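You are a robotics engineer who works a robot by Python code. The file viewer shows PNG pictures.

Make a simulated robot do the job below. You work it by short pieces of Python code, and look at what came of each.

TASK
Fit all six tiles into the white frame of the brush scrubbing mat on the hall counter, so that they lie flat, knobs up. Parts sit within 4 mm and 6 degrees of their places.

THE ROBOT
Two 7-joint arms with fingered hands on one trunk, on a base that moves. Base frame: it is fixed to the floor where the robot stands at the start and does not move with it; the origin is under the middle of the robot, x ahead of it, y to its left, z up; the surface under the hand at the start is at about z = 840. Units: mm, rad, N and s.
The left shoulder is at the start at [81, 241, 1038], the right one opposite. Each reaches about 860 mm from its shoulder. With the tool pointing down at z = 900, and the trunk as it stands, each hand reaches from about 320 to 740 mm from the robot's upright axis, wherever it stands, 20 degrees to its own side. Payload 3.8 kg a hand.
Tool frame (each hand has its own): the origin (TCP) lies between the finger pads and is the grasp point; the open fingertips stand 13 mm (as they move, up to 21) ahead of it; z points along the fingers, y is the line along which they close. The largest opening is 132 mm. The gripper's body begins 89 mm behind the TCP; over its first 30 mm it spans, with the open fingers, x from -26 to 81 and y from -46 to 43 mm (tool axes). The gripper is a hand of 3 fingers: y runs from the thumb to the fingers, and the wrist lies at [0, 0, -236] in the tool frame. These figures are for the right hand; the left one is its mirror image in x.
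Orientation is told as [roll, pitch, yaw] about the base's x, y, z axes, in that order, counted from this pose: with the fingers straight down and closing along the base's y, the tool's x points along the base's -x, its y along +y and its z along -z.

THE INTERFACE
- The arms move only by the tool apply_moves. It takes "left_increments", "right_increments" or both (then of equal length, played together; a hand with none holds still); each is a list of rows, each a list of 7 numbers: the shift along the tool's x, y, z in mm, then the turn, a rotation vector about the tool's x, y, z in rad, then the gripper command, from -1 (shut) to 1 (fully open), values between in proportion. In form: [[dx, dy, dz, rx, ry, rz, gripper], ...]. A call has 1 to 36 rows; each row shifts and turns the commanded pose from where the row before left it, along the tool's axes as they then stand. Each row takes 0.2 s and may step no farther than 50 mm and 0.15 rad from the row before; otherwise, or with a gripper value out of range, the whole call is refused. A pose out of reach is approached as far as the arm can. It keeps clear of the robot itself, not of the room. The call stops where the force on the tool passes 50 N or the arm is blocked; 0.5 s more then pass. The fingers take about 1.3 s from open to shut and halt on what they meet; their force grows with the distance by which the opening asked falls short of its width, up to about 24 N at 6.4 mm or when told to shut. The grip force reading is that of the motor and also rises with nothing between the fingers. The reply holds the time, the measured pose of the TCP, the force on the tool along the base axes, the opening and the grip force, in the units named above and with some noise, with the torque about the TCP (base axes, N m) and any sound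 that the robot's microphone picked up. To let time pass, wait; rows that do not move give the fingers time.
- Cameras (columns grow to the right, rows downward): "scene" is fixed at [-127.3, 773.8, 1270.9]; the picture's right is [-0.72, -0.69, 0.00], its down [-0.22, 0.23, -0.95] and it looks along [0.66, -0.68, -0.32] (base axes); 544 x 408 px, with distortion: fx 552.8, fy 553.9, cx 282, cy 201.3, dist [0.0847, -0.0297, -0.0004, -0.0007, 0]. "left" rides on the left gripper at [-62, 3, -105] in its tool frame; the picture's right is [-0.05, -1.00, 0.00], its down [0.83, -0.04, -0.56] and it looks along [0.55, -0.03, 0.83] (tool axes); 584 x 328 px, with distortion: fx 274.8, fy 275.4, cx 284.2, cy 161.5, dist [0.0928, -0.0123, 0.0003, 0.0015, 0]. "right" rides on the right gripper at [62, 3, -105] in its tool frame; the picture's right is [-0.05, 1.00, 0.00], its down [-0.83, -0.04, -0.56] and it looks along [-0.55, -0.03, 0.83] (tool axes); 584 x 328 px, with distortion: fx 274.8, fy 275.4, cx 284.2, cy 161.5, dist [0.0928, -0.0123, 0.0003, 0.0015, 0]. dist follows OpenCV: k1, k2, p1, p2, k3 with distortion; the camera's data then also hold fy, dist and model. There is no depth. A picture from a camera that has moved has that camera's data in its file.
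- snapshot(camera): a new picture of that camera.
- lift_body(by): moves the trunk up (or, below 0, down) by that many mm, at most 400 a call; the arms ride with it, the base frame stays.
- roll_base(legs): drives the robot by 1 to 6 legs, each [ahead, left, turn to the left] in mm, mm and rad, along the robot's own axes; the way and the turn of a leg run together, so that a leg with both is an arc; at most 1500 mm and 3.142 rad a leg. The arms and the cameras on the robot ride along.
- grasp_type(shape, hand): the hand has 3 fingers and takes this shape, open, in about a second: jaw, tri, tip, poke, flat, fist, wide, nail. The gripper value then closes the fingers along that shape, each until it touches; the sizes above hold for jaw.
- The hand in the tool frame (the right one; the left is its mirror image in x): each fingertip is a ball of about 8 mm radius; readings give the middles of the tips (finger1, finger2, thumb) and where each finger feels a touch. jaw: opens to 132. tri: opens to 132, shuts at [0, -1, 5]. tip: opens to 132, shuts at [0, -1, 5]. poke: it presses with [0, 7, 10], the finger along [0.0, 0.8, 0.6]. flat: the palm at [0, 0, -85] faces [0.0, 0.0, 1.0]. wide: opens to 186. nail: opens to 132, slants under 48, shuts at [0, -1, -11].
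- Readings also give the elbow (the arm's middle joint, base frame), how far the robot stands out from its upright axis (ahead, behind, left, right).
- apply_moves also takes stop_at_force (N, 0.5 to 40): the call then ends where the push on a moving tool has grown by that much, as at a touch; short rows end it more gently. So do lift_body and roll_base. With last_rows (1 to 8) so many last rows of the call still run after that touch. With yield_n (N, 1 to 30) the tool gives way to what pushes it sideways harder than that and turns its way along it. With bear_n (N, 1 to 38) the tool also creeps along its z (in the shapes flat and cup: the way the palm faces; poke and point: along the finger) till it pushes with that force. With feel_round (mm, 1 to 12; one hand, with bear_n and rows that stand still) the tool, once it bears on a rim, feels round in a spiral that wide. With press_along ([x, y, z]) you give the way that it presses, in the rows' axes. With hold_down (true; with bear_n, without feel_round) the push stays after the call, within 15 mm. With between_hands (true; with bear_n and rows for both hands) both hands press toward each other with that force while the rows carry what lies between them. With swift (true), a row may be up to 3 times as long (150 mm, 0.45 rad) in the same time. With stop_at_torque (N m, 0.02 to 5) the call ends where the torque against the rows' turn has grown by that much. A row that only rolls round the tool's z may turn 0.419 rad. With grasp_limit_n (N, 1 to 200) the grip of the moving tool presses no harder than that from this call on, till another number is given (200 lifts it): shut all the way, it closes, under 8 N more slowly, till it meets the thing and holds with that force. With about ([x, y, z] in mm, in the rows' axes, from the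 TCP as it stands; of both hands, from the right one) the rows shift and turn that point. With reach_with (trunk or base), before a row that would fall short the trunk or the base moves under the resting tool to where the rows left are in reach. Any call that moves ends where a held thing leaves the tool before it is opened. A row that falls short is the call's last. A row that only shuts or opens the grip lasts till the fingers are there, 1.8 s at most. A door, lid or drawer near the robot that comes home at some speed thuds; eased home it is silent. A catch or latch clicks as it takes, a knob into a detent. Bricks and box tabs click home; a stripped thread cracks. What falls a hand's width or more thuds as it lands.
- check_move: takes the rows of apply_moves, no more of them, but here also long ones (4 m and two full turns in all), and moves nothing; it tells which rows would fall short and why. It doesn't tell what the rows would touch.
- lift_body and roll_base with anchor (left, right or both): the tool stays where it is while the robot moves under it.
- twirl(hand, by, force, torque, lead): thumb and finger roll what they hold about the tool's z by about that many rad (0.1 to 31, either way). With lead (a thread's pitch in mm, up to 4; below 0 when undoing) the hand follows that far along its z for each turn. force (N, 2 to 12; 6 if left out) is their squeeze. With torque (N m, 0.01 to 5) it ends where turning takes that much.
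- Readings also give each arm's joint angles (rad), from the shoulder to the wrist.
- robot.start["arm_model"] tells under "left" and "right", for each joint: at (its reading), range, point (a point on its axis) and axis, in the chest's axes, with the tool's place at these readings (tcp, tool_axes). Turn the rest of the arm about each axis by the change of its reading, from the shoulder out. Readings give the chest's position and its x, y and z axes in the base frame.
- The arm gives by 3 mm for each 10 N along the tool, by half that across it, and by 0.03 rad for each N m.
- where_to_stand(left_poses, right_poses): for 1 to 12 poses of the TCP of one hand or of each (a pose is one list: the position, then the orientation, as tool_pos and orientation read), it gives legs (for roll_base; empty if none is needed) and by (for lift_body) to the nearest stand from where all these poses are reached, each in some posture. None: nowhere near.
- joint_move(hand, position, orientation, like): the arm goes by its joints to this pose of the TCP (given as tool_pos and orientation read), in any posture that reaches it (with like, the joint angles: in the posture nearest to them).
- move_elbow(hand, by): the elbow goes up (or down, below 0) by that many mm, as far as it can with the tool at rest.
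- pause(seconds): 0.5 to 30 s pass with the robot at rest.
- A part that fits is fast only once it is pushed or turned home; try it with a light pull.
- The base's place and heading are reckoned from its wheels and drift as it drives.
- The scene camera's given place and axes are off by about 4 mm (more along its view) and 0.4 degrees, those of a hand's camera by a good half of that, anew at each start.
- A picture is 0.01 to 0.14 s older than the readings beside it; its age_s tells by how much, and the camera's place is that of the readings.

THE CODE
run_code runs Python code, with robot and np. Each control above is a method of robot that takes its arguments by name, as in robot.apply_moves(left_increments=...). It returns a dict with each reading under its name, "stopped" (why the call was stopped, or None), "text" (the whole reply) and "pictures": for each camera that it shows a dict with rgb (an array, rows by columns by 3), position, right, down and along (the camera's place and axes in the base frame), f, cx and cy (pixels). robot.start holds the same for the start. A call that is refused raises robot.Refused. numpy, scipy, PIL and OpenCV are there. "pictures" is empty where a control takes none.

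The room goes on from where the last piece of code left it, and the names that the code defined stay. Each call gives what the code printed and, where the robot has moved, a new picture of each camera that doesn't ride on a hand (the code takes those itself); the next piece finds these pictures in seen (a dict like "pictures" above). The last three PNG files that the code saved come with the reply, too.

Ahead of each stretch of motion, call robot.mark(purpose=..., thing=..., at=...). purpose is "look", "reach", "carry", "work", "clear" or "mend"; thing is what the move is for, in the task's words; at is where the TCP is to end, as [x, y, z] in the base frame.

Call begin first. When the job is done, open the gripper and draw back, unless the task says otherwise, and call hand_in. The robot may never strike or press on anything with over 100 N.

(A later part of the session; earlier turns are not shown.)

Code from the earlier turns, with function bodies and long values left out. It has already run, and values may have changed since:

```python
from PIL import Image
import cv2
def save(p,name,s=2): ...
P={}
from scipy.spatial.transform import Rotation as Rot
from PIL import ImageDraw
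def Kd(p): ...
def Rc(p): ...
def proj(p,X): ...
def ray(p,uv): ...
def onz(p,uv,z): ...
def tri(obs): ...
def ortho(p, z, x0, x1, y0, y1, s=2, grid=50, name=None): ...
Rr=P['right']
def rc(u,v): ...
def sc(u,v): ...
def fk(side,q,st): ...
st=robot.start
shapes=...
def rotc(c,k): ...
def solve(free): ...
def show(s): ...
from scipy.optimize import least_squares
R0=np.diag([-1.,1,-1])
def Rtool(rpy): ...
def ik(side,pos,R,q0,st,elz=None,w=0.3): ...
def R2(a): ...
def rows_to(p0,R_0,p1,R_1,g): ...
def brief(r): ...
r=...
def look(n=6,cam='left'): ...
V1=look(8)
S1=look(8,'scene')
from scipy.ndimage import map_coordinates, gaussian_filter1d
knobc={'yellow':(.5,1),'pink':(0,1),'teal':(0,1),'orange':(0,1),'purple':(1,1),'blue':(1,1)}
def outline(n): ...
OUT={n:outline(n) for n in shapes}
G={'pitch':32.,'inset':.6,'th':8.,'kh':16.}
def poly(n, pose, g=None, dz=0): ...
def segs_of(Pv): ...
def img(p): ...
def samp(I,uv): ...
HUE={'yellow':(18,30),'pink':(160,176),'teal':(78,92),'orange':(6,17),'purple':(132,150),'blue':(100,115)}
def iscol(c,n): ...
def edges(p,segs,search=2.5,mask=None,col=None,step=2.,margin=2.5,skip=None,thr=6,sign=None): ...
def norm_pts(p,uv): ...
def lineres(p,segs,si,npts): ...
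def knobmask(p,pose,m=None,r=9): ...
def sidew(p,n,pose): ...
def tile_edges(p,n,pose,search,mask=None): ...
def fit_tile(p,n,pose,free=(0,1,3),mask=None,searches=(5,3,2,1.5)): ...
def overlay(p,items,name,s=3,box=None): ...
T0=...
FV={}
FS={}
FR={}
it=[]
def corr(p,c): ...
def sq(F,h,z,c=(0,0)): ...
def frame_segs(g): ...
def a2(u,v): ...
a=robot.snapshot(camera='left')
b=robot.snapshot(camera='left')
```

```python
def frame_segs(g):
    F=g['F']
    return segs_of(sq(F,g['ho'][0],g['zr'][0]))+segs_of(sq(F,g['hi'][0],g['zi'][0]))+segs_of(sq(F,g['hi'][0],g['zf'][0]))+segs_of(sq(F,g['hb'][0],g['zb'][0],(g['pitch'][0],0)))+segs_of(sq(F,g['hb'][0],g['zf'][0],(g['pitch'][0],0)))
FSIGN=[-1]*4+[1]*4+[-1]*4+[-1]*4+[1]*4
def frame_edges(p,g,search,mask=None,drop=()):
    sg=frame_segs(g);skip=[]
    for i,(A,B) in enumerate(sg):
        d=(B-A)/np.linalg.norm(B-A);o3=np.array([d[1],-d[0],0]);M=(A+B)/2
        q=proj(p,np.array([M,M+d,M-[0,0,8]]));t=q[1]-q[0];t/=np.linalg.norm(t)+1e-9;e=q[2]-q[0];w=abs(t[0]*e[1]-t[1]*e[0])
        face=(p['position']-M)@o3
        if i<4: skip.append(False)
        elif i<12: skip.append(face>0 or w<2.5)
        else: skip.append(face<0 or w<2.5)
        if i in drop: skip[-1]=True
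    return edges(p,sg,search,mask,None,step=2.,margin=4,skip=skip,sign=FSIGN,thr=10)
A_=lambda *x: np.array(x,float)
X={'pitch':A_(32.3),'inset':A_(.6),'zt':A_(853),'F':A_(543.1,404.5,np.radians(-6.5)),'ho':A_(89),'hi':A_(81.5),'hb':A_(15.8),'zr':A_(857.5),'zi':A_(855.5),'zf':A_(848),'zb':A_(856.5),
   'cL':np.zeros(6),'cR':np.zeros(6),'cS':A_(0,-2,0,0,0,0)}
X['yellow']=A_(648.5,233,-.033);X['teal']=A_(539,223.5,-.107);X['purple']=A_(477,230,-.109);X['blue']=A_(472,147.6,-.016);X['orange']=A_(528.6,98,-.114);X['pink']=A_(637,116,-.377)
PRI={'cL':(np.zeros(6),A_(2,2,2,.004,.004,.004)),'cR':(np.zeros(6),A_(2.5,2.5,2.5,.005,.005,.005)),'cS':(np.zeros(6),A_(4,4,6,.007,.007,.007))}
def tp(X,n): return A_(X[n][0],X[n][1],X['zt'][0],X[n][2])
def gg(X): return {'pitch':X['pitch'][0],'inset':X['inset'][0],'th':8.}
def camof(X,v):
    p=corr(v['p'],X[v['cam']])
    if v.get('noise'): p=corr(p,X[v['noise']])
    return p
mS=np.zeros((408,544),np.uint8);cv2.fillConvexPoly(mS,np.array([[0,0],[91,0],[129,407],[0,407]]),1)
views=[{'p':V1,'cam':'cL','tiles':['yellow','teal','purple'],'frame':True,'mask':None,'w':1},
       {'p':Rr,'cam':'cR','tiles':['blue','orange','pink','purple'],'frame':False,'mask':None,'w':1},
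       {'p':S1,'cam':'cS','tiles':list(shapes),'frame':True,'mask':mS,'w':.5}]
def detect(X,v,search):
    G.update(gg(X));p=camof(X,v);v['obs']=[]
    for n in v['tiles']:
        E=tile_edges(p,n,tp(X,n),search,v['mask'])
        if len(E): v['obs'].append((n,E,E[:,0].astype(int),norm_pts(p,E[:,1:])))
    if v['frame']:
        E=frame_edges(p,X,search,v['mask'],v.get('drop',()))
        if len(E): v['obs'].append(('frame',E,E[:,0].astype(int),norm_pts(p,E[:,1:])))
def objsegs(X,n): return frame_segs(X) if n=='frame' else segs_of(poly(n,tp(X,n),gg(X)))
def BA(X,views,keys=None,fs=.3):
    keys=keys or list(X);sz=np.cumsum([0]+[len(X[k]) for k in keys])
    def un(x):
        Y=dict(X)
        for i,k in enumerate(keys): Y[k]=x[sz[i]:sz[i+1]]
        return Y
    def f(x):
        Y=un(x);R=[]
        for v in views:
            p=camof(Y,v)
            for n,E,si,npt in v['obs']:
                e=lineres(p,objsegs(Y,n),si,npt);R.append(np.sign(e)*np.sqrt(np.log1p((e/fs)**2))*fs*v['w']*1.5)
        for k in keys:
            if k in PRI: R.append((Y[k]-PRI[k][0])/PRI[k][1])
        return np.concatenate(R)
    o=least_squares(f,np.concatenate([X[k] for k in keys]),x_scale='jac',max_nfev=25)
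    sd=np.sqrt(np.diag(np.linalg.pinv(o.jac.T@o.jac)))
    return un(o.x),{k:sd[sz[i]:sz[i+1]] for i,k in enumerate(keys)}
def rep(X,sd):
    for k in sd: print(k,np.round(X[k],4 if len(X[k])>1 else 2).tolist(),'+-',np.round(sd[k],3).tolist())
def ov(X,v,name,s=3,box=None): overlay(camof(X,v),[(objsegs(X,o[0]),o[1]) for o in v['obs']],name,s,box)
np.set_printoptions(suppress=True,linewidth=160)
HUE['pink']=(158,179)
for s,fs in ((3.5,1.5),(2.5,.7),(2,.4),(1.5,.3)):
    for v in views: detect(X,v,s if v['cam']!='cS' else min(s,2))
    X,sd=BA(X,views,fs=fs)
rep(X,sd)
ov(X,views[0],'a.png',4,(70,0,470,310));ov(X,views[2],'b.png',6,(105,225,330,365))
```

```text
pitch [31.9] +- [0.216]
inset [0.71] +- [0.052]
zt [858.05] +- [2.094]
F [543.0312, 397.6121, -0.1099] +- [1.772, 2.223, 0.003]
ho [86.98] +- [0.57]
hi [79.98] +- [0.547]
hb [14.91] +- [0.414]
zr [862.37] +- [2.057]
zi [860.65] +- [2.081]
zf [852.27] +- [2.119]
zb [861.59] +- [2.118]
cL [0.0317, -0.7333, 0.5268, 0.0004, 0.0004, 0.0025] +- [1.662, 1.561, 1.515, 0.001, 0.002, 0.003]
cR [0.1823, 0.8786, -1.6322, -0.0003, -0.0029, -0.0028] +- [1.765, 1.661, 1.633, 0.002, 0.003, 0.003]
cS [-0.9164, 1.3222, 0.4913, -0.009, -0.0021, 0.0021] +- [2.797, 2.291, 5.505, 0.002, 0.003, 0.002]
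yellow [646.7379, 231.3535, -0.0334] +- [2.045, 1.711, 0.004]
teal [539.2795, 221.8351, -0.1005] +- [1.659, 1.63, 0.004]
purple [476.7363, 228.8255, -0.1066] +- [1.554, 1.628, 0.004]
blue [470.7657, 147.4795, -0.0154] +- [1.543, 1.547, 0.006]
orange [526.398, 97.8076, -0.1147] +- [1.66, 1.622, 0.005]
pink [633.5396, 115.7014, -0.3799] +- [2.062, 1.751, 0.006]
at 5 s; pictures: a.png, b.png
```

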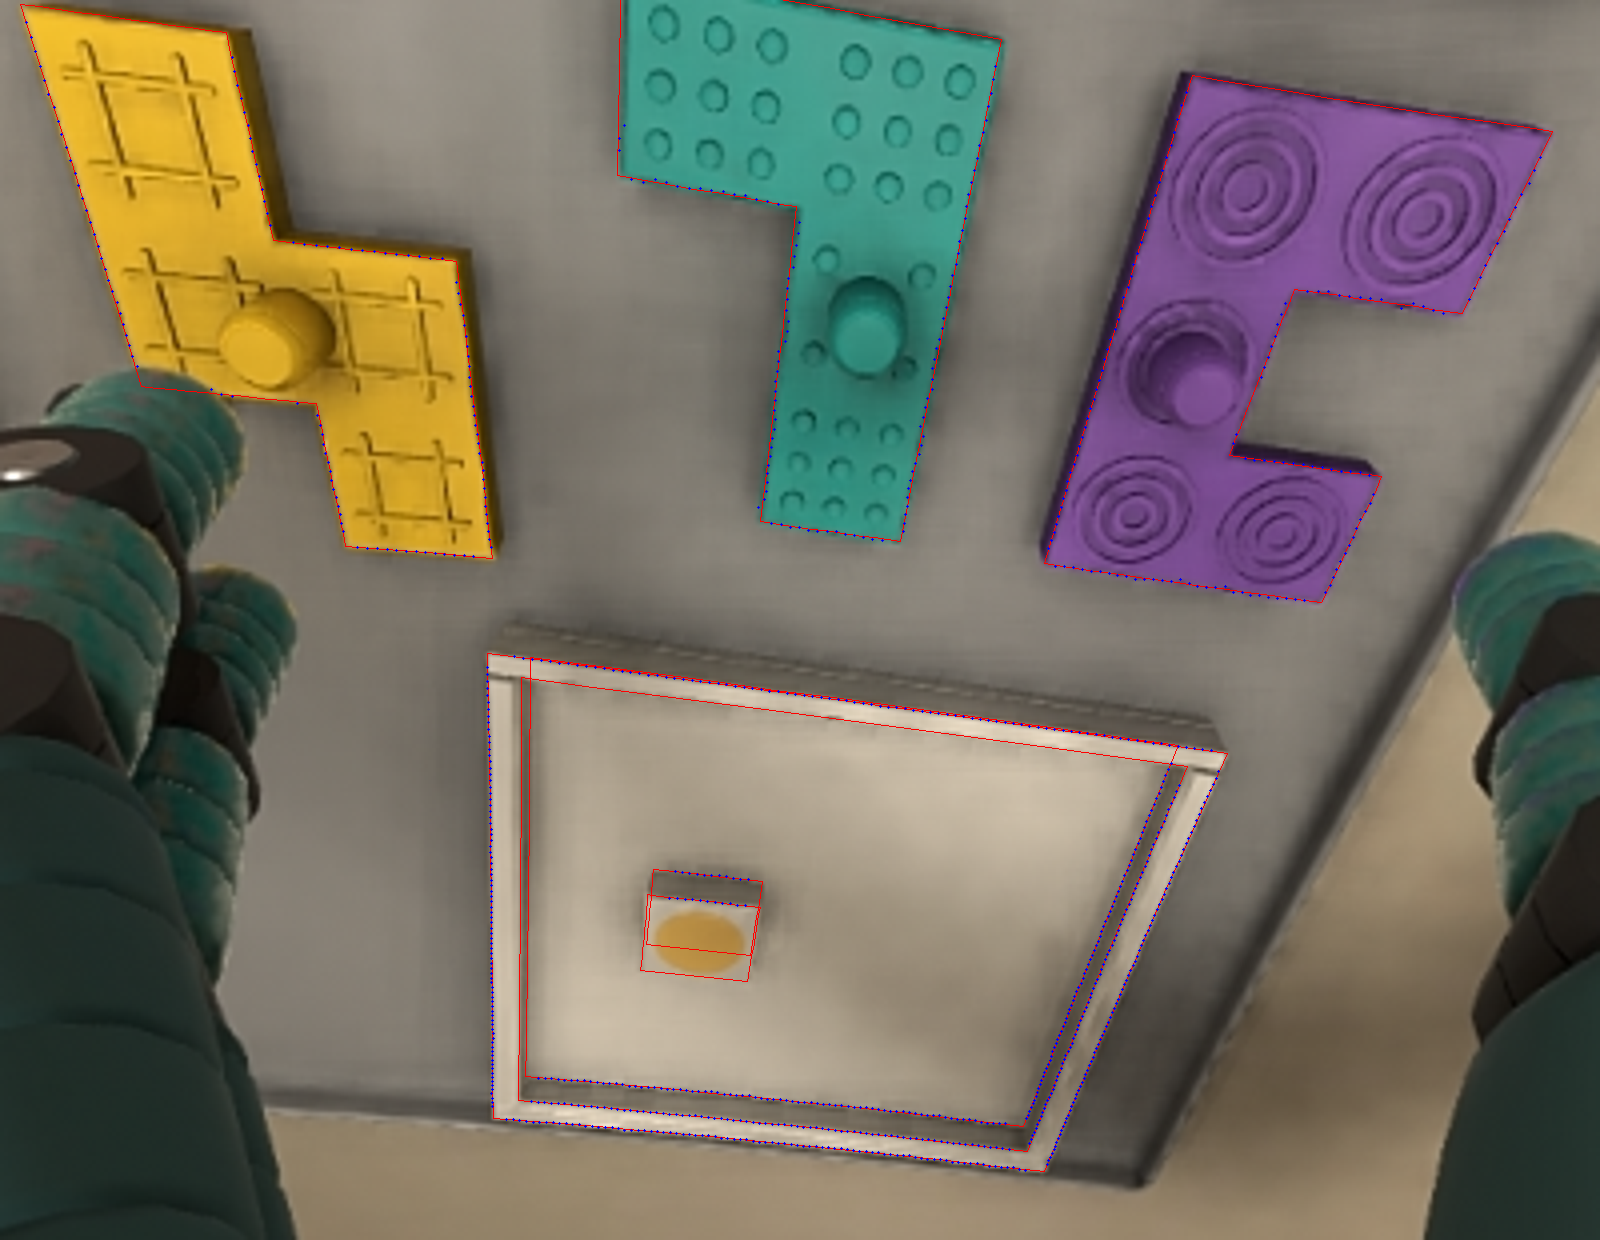

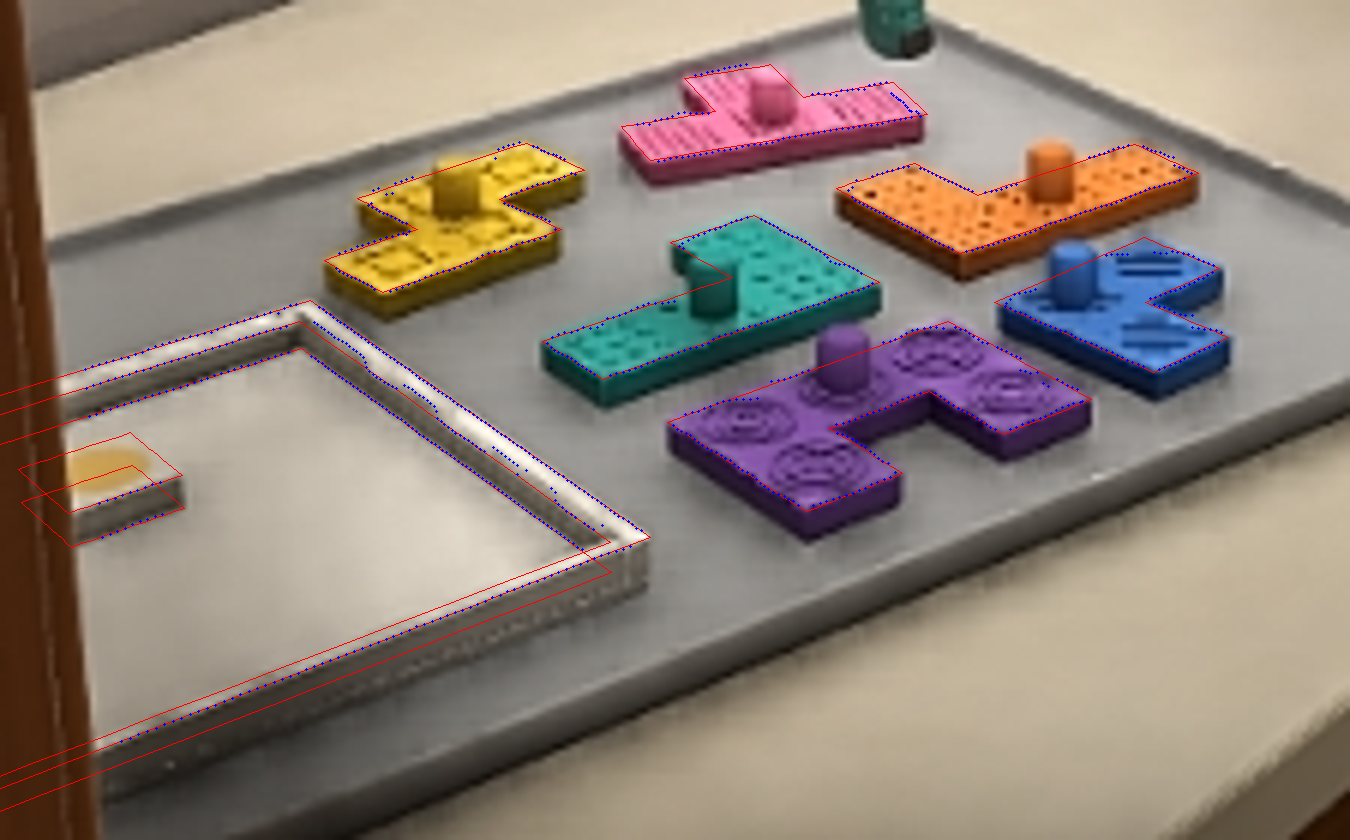

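```python
def gv(w): return -1+2*w/132.
STATE={'r':r if 'left_tool_pos' in r else None}
CUR={'p':A_(541.1,218.9,964.9),'rpy':A_(-0.001,0,-1.57),'g':1.}
def upd(r):
    CUR['p']=A_(*r['left_tool_pos']);o=A_(*r['left_orientation'])
    o[2]+=2*np.pi*np.round((CUR.get('yawt',CUR['rpy'][2])-o[2])/(2*np.pi));CUR['rpy']=o;STATE['r']=r
def ease(n,a=.3):
    t=(np.arange(n)+.5)/n;v=np.minimum(1,np.minimum(t,1-t)/a);return np.cumsum(v)/v.sum()
def mkrows(ps,rpys,gs):
    rows=[];p=CUR['p'];R=Rtool(CUR['rpy'])
    for q,o,g in zip(ps,rpys,gs):
        Rn=Rtool(o);rows.append([float(x) for x in list(R.T@(q-p))+list(Rot.from_matrix(R.T@Rn).as_rotvec())+[g]]);p=q;R=Rn
    CUR['yawt']=rpys[-1][2]
    return rows
def play(rows,**k):
    r=robot.apply_moves(left_increments=rows,**k);upd(r);CUR['g']=rows[-1][6];brief(r);return r
def line(p1,yaw,g,n,rp=(0,0),a=.3):
    s=ease(n,a);o1=A_(rp[0],rp[1],yaw)
    return mkrows([CUR['p']+(A_(*p1)-CUR['p'])*t for t in s],[CUR['rpy']+(o1-CUR['rpy'])*t for t in s],[g]*n)
robot.mark(purpose='reach',thing='teal tile',at=[539,222,875])
r=play(line([539.3,222,903],-np.pi/2,gv(24),7))
V2=look(6);print(V2['position'],r['pictures']['left']['position'] if 'left' in r['pictures'] else None);save(V2,'l.png',2)
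```

```text
{'t': 6.5, 'stopped': None, 'left_tool_pos': [540.4, 222.3, 904.6], 'left_orientation': [-0.001, -0.002, -1.569], 'left_wrist_force': [-0.1, 1.0, 0.3], 'left_wrist_torque': [0.02, -0.01, 0.04], 'left_width': 34.5, 'left_finger_force': 1.8, 'left_fingertips': [[-12.2, 22.3, 5.9], [12.3, 22.0, 6.2], [0.0, -32.4, 5.5]], 'left_joint angles': [1.979, 1.405, -1.246, 1.688, -1.381, 1.644, -2.386], 'left_elbow': [300.7, 403.4, 1110.6]}
[ 542.2  159.9 1008.7] None
at 7 s; pictures: scene, l.png
```

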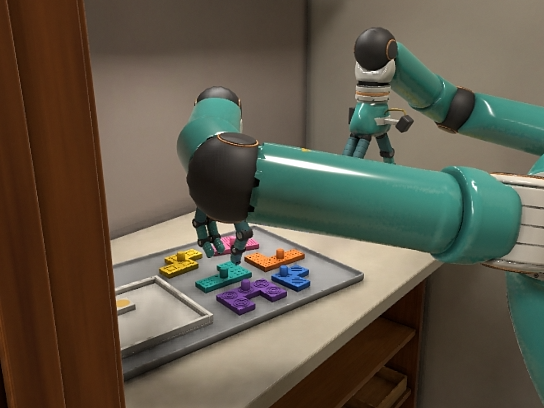

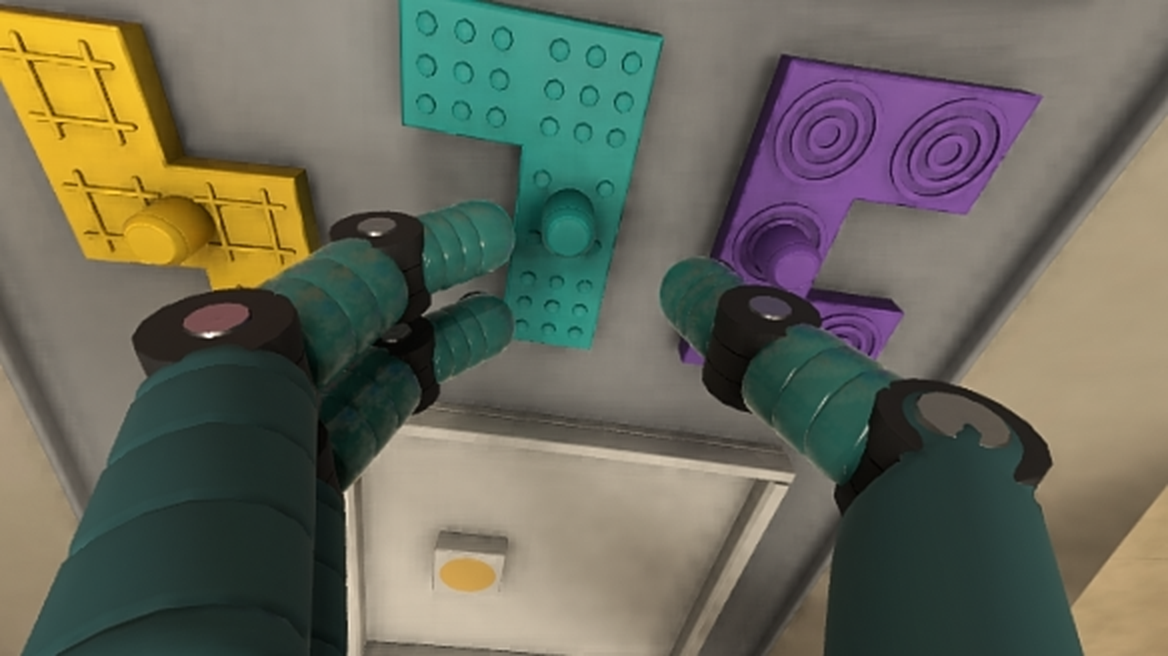

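```python
V2=look(6);print(V2['position'],V2['along'],V2['right']);save(V2,'l.png',2)
RCT=np.array([P['left']['right'],P['left']['down'],P['left']['along']])@Rtool(st['left_orientation'])
print(RCT, Rtool(st['left_orientation']).T@(P['left']['position']-st['left_tool_pos']))
print(Rc(V1)@Rtool([-0.001,0,-1.57]))
```

```text
[ 542.2  159.9 1008.7] [-0.0283  0.5545 -0.8317] [-0.9986 -0.0524 -0.0009]
[[-0.05419855 -0.99854586 -0.00094435]
 [ 0.83070087 -0.04457642 -0.55487583]
 [ 0.55410245 -0.03088522  0.83191584]] [ -62.50073759    4.16713349 -104.73343688]
[[-0.05210477 -0.99864091  0.00139864]
 [ 0.83073485 -0.04399346 -0.55495628]
 [ 0.55422292 -0.02772685  0.83182814]]
at 7 s; pictures: l.png
```

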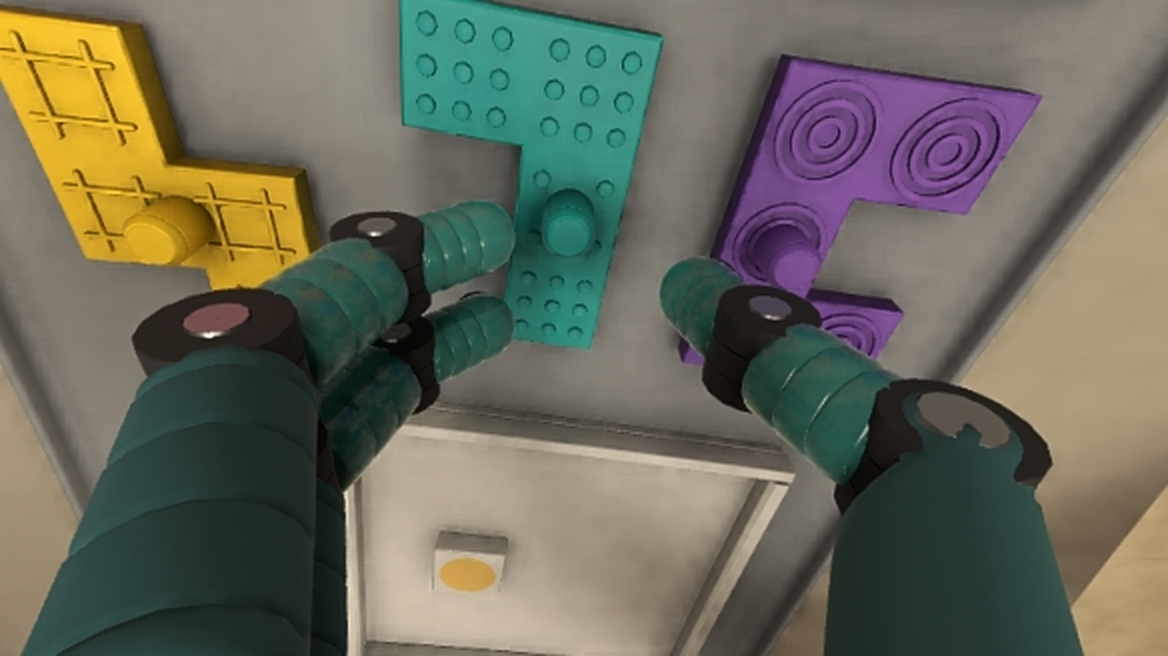

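```python
CAMP=A_(-62,3,-105)
RCT=np.mean([Rc(P['left'])@Rtool(st['left_orientation']),Rc(V1)@Rtool([-0.001,0,-1.57]),Rc(V2)@Rtool([-0.001,-0.002,-1.569])],0);U,_,Vt=np.linalg.svd(RCT);RCT=U@Vt
def tool_of(p):
    R=Rc(p).T@RCT;return p['position']-R@CAMP,R
def toolcam(c=None):
    p=dict(V1);p['position']=CAMP.copy();p['right'],p['down'],p['along']=RCT
    return p if c is None else corr(p,c)
print(tool_of(V2)[0],proj(toolcam(),A_(*STATE['r']['left_fingertips']))*2)
def pmask(polys,d=2):
    m=np.zeros((328,584),np.uint8)
    for q in polys: cv2.fillPoly(m,[(np.array(q)/2).round().astype(np.int32)],1)
    return cv2.dilate(m,np.ones((2*d+1,2*d+1),np.uint8))
m2=pmask([[(20,656),(135,380),(130,310),(200,285),(265,285),(330,240),(335,212),(415,210),(480,198),(512,215),(515,255),(470,285),(505,300),(515,335),(440,380),(435,405),(348,490),(348,656)],
 [(828,656),(835,480),(745,410),(705,385),(700,350),(660,305),(665,268),(700,255),(745,283),(815,300),(825,330),(895,378),(1000,385),(1055,450),(1085,656)]])
X['n1']=np.zeros(6);X['n2']=np.zeros(6)
NS=A_(.5,.5,.5,.001,.001,.001)
PRI['n1']=PRI['n2']=(np.zeros(6),NS);views[0]['noise']='n1'
views.append({'p':V2,'cam':'cL','noise':'n2','tiles':['yellow','teal','purple'],'frame':True,'mask':m2,'w':1})
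for s,fs in ((5,2),(3,.7),(2,.4),(1.5,.3)):
    detect(X,views[-1],s)
    X,sd=BA(X,views,fs=fs)
rep(X,sd);ov(X,views[-1],'a.png',3)
```

```text
[539.20972948 221.85563327 903.67355356] [[467.54706736 225.01901544]
 [474.23609275 319.18046785]
 [708.46878581 286.59515211]]
pitch [31.99] +- [0.188]
inset [0.69] +- [0.04]
zt [856.93] +- [1.918]
F [543.6771, 398.093, -0.1105] +- [1.75, 2.09, 0.003]
ho [87.25] +- [0.498]
hi [80.35] +- [0.464]
hb [14.68] +- [0.312]
zr [861.39] +- [1.896]
zi [859.49] +- [1.913]
zf [851.16] +- [1.941]
zb [860.28] +- [1.925]
cL [-0.2139, -0.4901, 0.5138, -0.001, 0.0006, 0.0029] +- [1.634, 1.566, 1.522, 0.001, 0.002, 0.003]
cR [-0.4187, 0.6817, -1.5709, -0.0004, -0.0025, -0.0027] +- [1.734, 1.655, 1.642, 0.002, 0.003, 0.003]
cS [-1.0306, 1.7495, -1.2095, -0.0087, -0.0022, 0.0015] +- [2.801, 2.224, 5.0, 0.002, 0.003, 0.002]
yellow [647.6847, 231.3821, -0.0323] +- [1.942, 1.704, 0.004]
teal [539.6769, 221.8177, -0.1028] +- [1.64, 1.622, 0.004]
purple [476.9829, 228.8562, -0.1068] +- [1.56, 1.617, 0.003]
blue [470.9743, 147.2324, -0.0156] +- [1.548, 1.557, 0.006]
orange [526.8234, 97.3863, -0.1148] +- [1.645, 1.626, 0.005]
pink [634.3701, 115.3024, -0.3799] +- [1.978, 1.762, 0.006]
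n1 [-0.0877, -0.4756, 0.0661, 0.0007, 0.0005, -0.0006] +- [0.369, 0.371, 0.384, 0.001, 0.001, 0.001]
n2 [0.0744, 0.4449, -0.0339, -0.0008, -0.0004, 0.0007] +- [0.368, 0.371, 0.386, 0.001, 0.001, 0.001]
at 7 s; pictures: a.png
```

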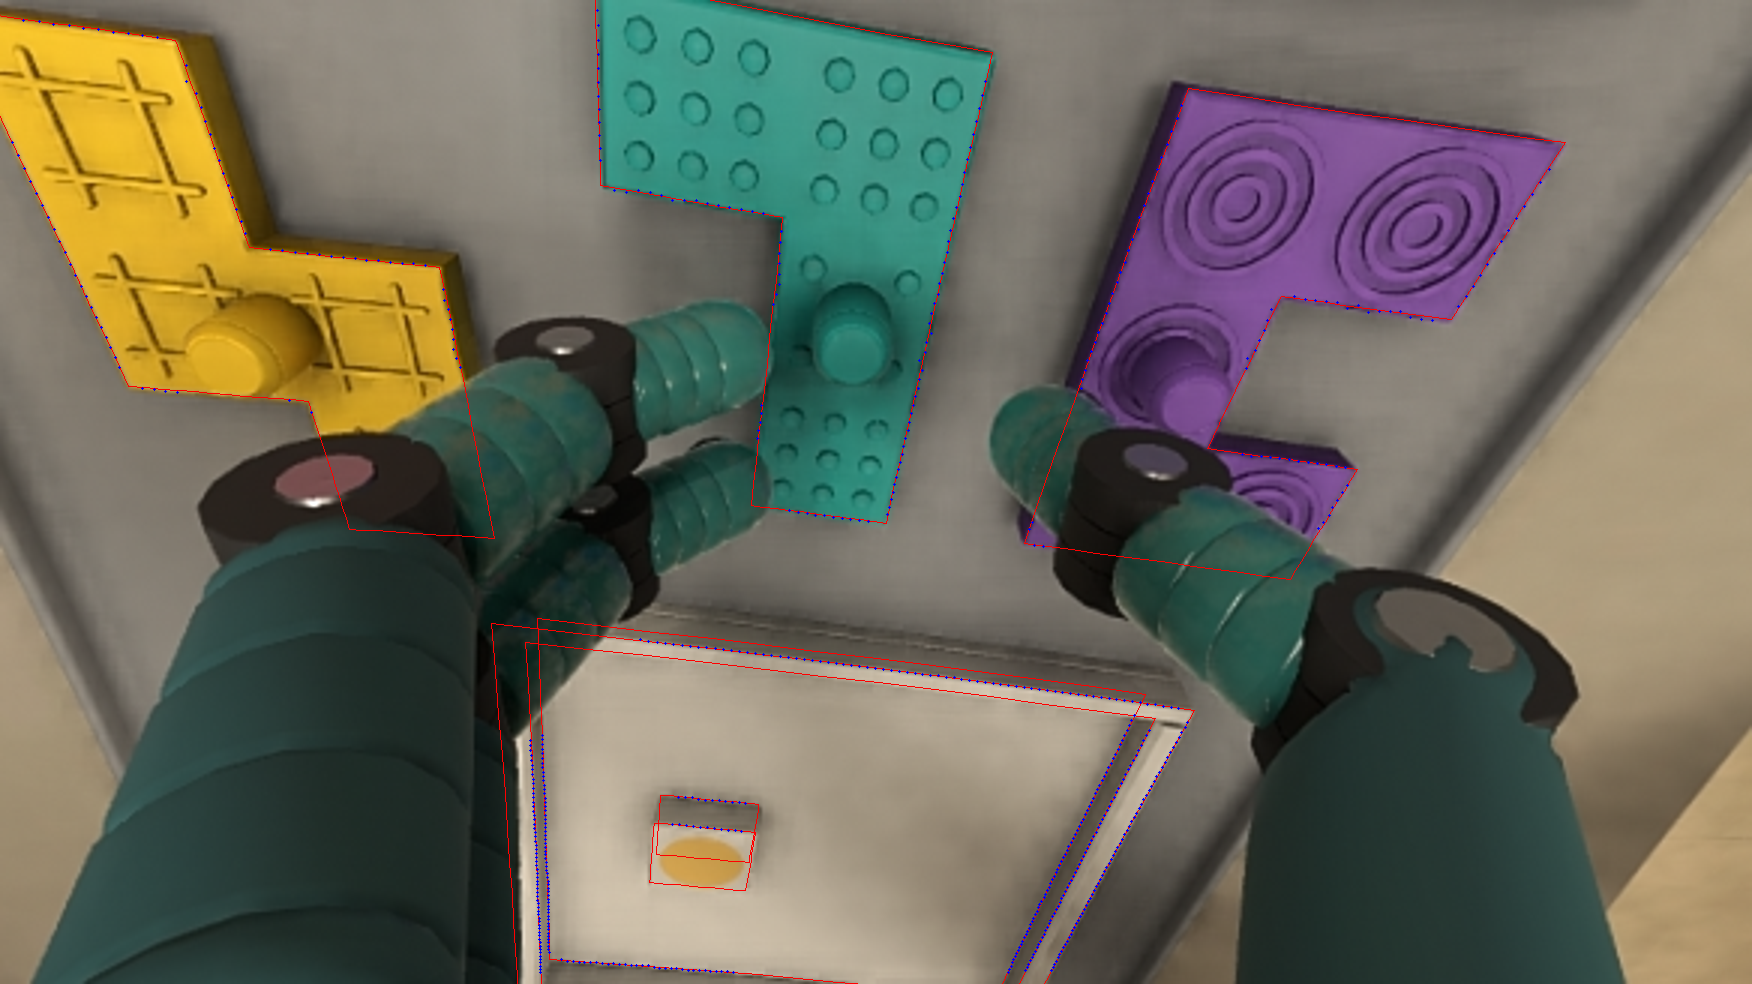

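```python
print(robot.check_move(left_increments=[[0,0,0,0,0,0,gv(24)]])['text'])
def cyl(c,r,z0,z1,n=24):
    a=np.linspace(0,2*np.pi,n+1)[:-1];o=[]
    for z in (z0,z1): o+=segs_of(np.c_[c[0]+r*np.cos(a),c[1]+r*np.sin(a),np.full(n,z)])
    return o
p=camof(X,views[-1]);zt=X['zt'][0]
it=[(cyl(X[n],7,zt,zt+16),None) for n in ('yellow','teal','purple')]+[(segs_of(poly(n,tp(X,n),gg(X),-9)),None) for n in ('yellow','teal','purple')]
overlay(p,it,'a.png',4,(30,0,450,200))
p=camof(X,views[2])
it=[(cyl(X[n],7,zt,zt+16),None) for n in shapes]+[(segs_of(poly(n,tp(X,n),gg(X),-9)),None) for n in shapes]
overlay(p,it,'b.png',8,(140,225,330,325))
```

```text
every row is in reach
left fingertips at the last pose, as now bent (base frame): [[560.0, 211.0, 897.0], [560.0, 235.0, 897.0], [512.0, 223.0, 898.0]]
at 7 s; pictures: scene, a.png, b.png
```

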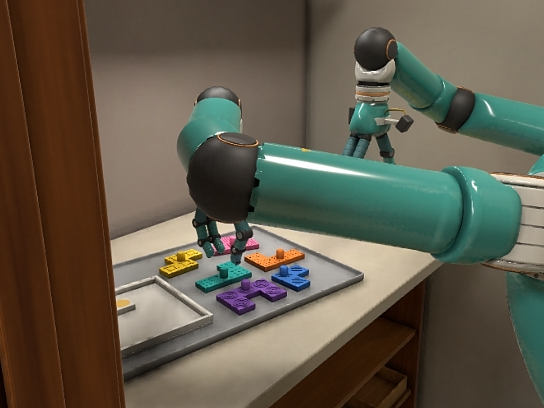

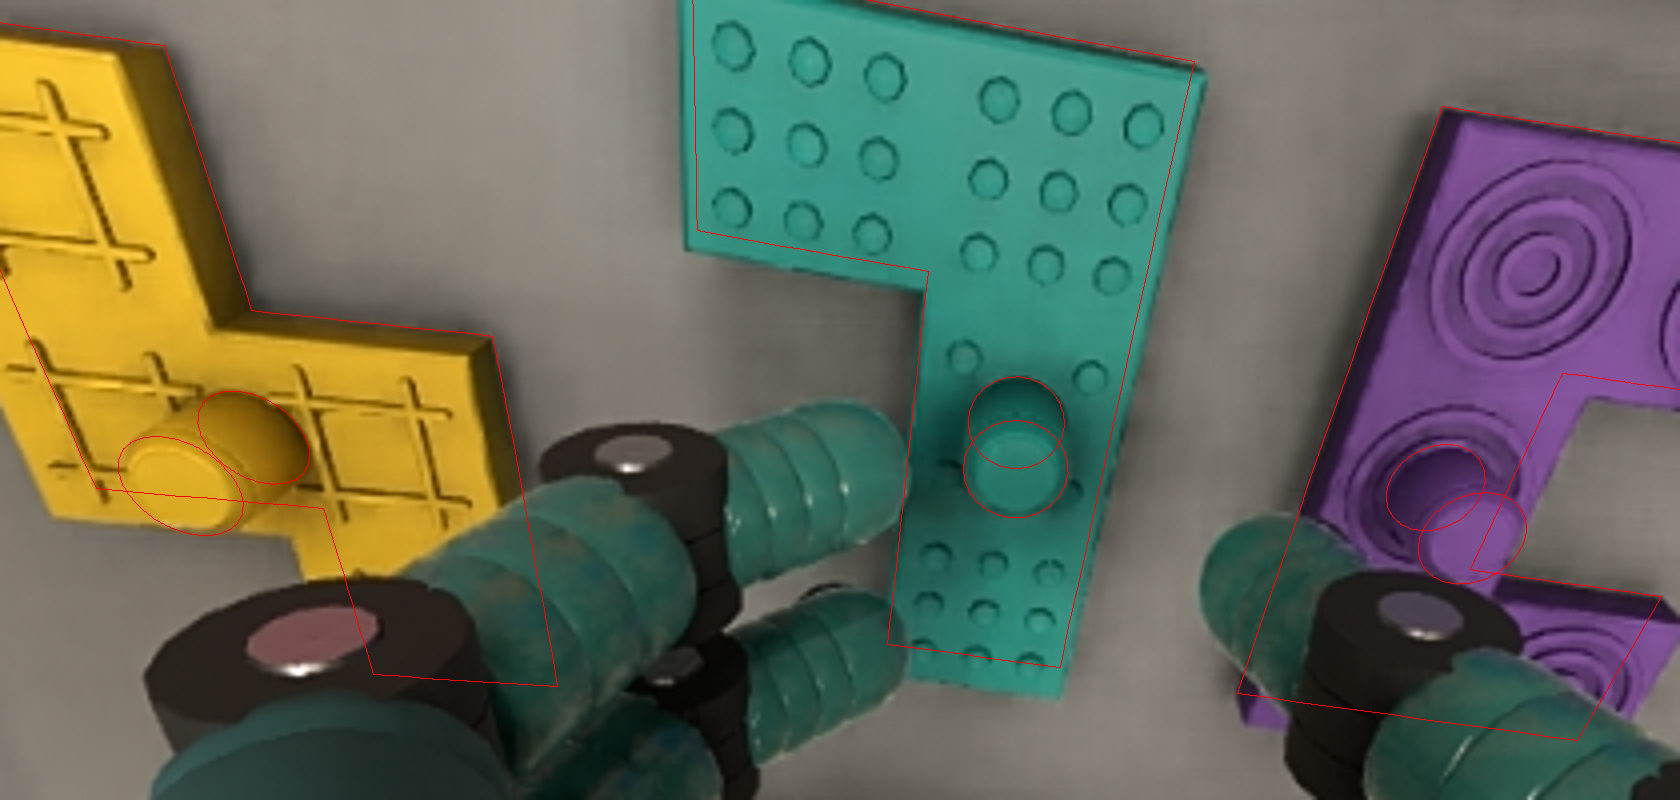

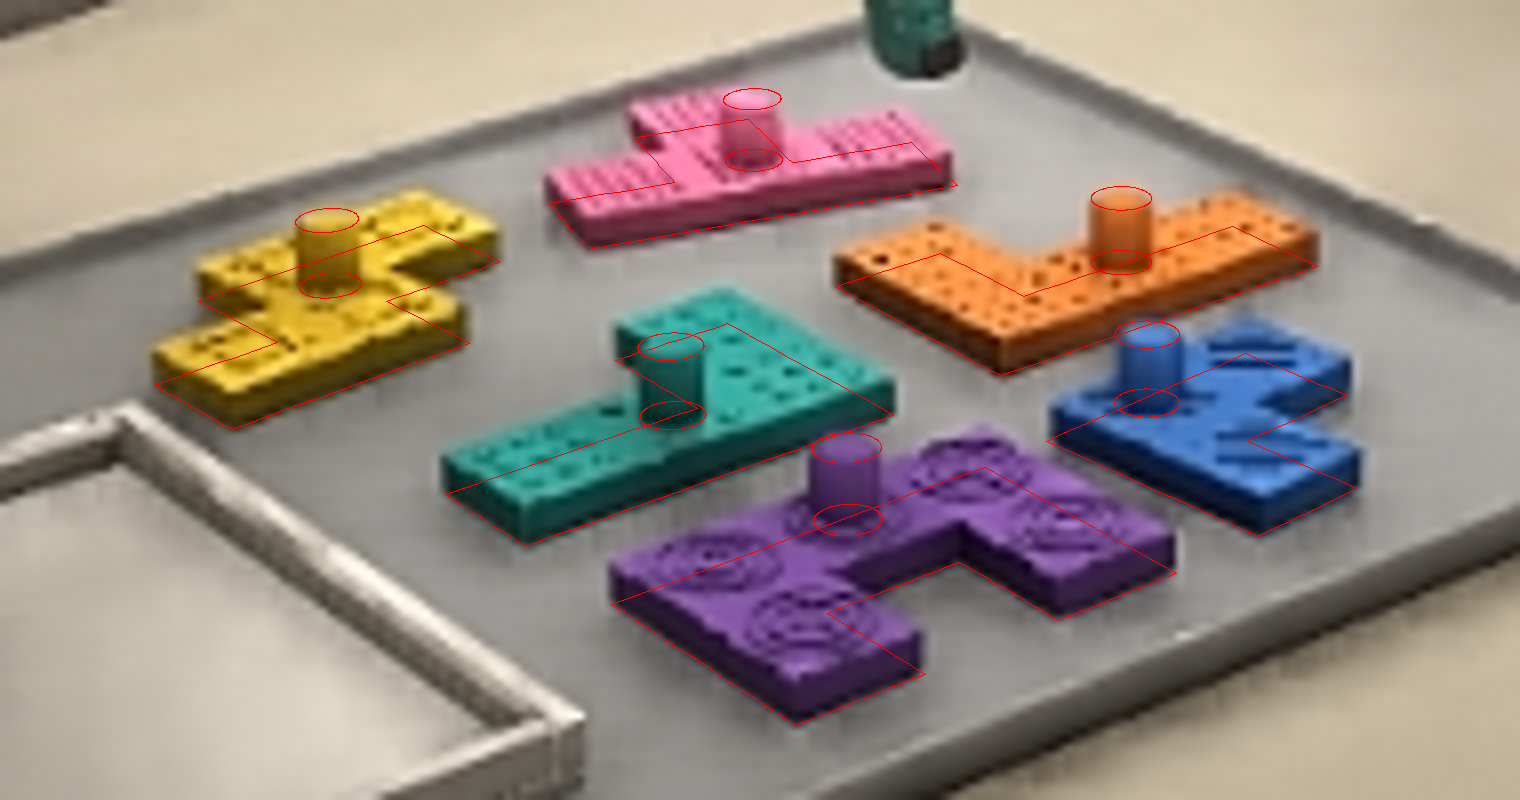

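```python
G['th']=9.
def gg(X): return {'pitch':X['pitch'][0],'inset':X['inset'][0],'th':9.}
def upd(r):
    STATE['r']=r
def play(rows,**k):
    r=robot.apply_moves(left_increments=rows,**k);STATE['r']=r;brief(r)
    if r['stopped'] is None:
        CUR['p']=CUR['pt'].copy();CUR['rpy']=CUR['ot'].copy()
    else:
        CUR['p']=A_(*r['left_tool_pos']);o=A_(*r['left_orientation']);o[2]+=2*np.pi*np.round((CUR['ot'][2]-o[2])/(2*np.pi));CUR['rpy']=o
    CUR['g']=rows[-1][6];return r
def mkrows(ps,rpys,gs):
    rows=[];p=CUR['p'];R=Rtool(CUR['rpy'])
    for q,o,g in zip(ps,rpys,gs):
        Rn=Rtool(o);rows.append([float(x) for x in list(R.T@(q-p))+list(Rot.from_matrix(R.T@Rn).as_rotvec())+[g]]);p=q;R=Rn
    CUR['pt']=A_(*ps[-1]);CUR['ot']=A_(*rpys[-1])
    return rows
CUR['p']=A_(539.6,222.2,903.6);CUR['rpy']=A_(0,0,-np.pi/2)
robot.mark(purpose='reach',thing='teal tile',at=[540.3,221.8,873.5])
r=play(line([540.3,221.8,873.5],-np.pi/2,gv(24),4)+[[0,0,0,0,0,0,-1]],grasp_limit_n=12)
print(r['text'])
V3=look(6);print(tool_of(V3)[0]);save(V3,'l.png',2)
```

```text
{'t': 9.1, 'stopped': None, 'left_tool_pos': [540.5, 224.5, 872.1], 'left_orientation': [0.001, -0.002, -1.569], 'left_wrist_force': [-0.1, 0.5, 0.1], 'left_wrist_torque': [0.0, 0.03, 0.0], 'left_width': 5.4, 'left_finger_force': 7.2, 'left_fingertips': [[-12.1, 11.2, 4.9], [11.7, 10.5, 5.4], [0.1, -10.3, 3.5]], 'left_joint angles': [1.922, 1.4, -1.258, 1.703, -1.415, 1.583, -2.384], 'left_elbow': [305.7, 406.8, 1099.3]}
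t: 9.1
left_tool_pos: [540.5, 224.5, 872.1]
left_orientation: [0.001, -0.002, -1.569]
left_wrist_force: [-0.1, 0.5, 0.1]
left_wrist_torque: [0.0, 0.03, 0.0]
left_width: 5.4
left_finger_force: 7.2
left_shape: jaw
left_fingertips: [[-12.1, 11.2, 4.9], [11.7, 10.5, 5.4], [0.1, -10.3, 3.5]]
left_touch: [[-7.6, 7.9, 5.3], [5.1, 6.5, 5.0], [-0.1, -3.9, 4.4]]
left_joint angles: [1.922, 1.4, -1.258, 1.703, -1.415, 1.583, -2.384]
left_elbow: [305.7, 406.8, 1099.3]
right_tool_pos: [439.0, -46.9, 987.9]
right_orientation: [0.001, -0.003, 0.0]
right_wrist_force: [-0.2, 1.0, -0.2]
right_wrist_torque: [0.04, -0.01, -0.04]
right_width: 132.1
right_finger_force: 0.1
right_shape: jaw
right_fingertips: [[11.4, 74.0, 4.4], [-11.7, 73.7, 4.9], [0.4, -75.2, 4.1]]
right_joint angles: [2.11, 0.574, -0.867, 1.66, 1.698, -2.014, 0.023]
right_elbow: [413.7, -312.1, 1093.3]
left joints allow a turn about the tool's z of: [0.524, -5.411]
trunk travel left (down, up): [-350.0, 132.0]
robot x, y, heading: [1.5, -68.1, 0.0]
stands out: [593.0, 280.0, 548.0, 314.0]
chest position: [46.6, -69.7, 1046.7]
chest axes: [[0.8727, -0.0018, -0.4883], [0.0021, 1.0, 0.0], [0.4883, -0.001, 0.8727]]
[540.03523549 223.99287162 873.17273234]
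at 9 s; pictures: scene, l.png
```

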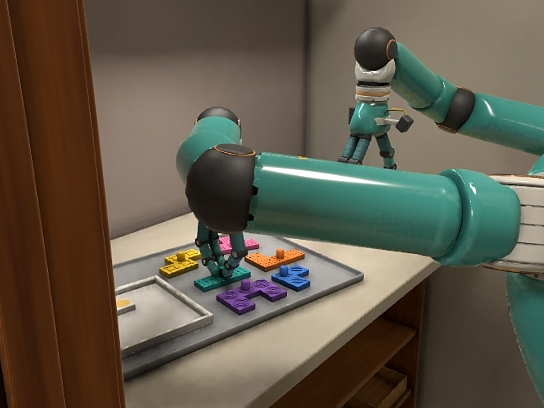

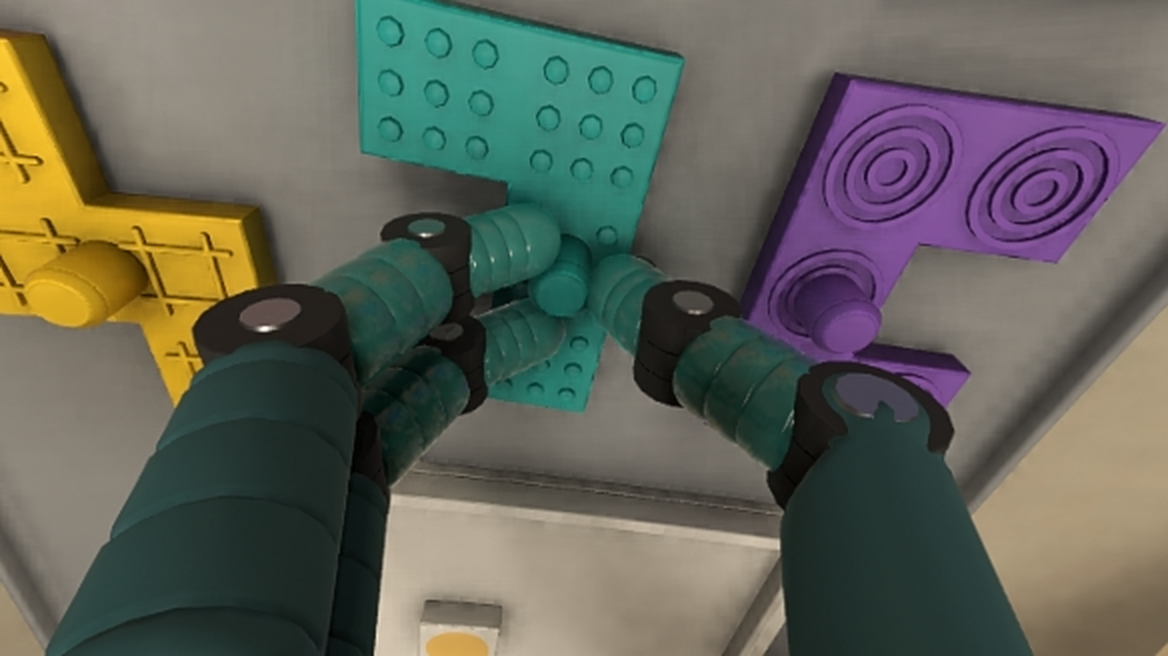

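```python
mC=pmask([[(45,656),(195,365),(190,320),(250,285),(310,288),(380,240),(385,215),(465,212),(520,200),(560,220),(590,250),(640,252),(668,278),(735,288),(745,320),(815,362),(900,368),(955,420),(950,460),(1035,656),(780,656),(780,515),(765,470),(680,408),(640,385),(632,352),(590,322),(565,340),(545,362),(490,388),(480,410),(390,490),(378,656)]])
X['n3']=np.zeros(6);PRI['n3']=(np.zeros(6),NS)
views.append({'p':V3,'cam':'cL','noise':'n3','tiles':['yellow','purple'],'frame':True,'mask':mC,'w':1})
for s,fs in ((6,2),(3,.7),(2,.4),(1.5,.3)):
    detect(X,views[-1],s)
    X,sd=BA(X,views,fs=fs)
rep(X,sd)
def truetool(X,v):
    p=camof(X,v);tc=toolcam(X['cL']);R=Rc(p).T@Rc(tc);return p['position']-R@tc['position'],R
for v in views:
    if v['cam']=='cL':
        t,R=truetool(X,v);print(t.round(2),Rot.from_matrix(R@R0).as_euler('xyz').round(4),tool_of(v['p'])[0].round(2))
p=camof(X,views[-1])
q,E,e=fit_tile(p,'teal',np.r_[tp(X,'teal')+[3,2,0,0],0,0],(0,1,3),mC,searches=(8,4,2,1.5));print(q,e)
q2,E,e=fit_tile(p,'teal',q,(0,1,2,3,4,5),mC,searches=(2,1.5));print(q2,e)
t,R=truetool(X,views[-1]);print('in hand',R.T@(q[:3]-t))
overlay(p,[(objsegs(X,o[0]),o[1]) for o in views[-1]['obs']]+[(segs_of(poly('teal',q)),E),(cyl(q,7,q[2],q[2]+16),None)],'a.png',3)
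```

```text
pitch [31.9] +- [0.162]
inset [0.62] +- [0.033]
zt [857.09] +- [1.793]
F [543.5926, 398.171, -0.1103] +- [1.718, 1.973, 0.003]
ho [87.25] +- [0.435]
hi [80.3] +- [0.407]
hb [14.75] +- [0.281]
zr [861.47] +- [1.783]
zi [859.63] +- [1.797]
zf [851.35] +- [1.819]
zb [860.47] +- [1.803]
cL [-0.1683, -0.7005, 0.4456, -0.0008, 0.0009, 0.0031] +- [1.608, 1.563, 1.519, 0.001, 0.002, 0.002]
cR [-0.0339, 0.8291, -1.7526, -0.0007, -0.0021, -0.0025] +- [1.694, 1.646, 1.638, 0.002, 0.003, 0.003]
cS [-0.936, 2.1056, -0.7746, -0.0091, -0.002, 0.0015] +- [2.791, 2.183, 4.567, 0.002, 0.003, 0.002]
yellow [647.5482, 231.4937, -0.0324] +- [1.845, 1.682, 0.003]
teal [539.6248, 221.8431, -0.1025] +- [1.611, 1.603, 0.004]
purple [476.964, 229.0718, -0.1064] +- [1.55, 1.593, 0.003]
blue [470.9635, 147.4815, -0.0163] +- [1.539, 1.55, 0.006]
orange [526.8247, 97.7367, -0.1149] +- [1.619, 1.613, 0.005]
pink [634.3221, 115.5538, -0.3798] +- [1.891, 1.753, 0.006]
n1 [-0.0555, -0.2253, 0.1896, 0.0008, 0.0003, -0.0007] +- [0.318, 0.33, 0.362, 0.001, 0.001, 0.001]
n2 [0.121, 0.7343, 0.081, -0.0006, -0.0006, 0.0008] +- [0.311, 0.301, 0.298, 0.001, 0.001, 0.001]
n3 [-0.076, -0.5528, -0.2427, -0.0003, 0.0003, 0.0] +- [0.315, 0.32, 0.341, 0.001, 0.001, 0.001]
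[540.71 219.73 964.83] [-0.0006  0.0001 -1.571 ] [540.62 219.72 965.06]
[538.99 222.44 903.98] [ 0.0001 -0.001  -1.5697] [539.21 221.86 903.67]
[540.19 223.38 873.06] [ 0.0008 -0.0022 -1.5691] [540.04 223.99 873.17]
[542.11562951 222.58960066 857.08820904  -0.13269697   0.           0.        ] 0.24370465840054137
[542.21037316 222.59616724 857.23476169  -0.13261924   0.00867781   0.00898179] 0.15022863511605555
in hand [-0.75571344  1.9118854  15.97427087]
at 9 s; pictures: a.png
```

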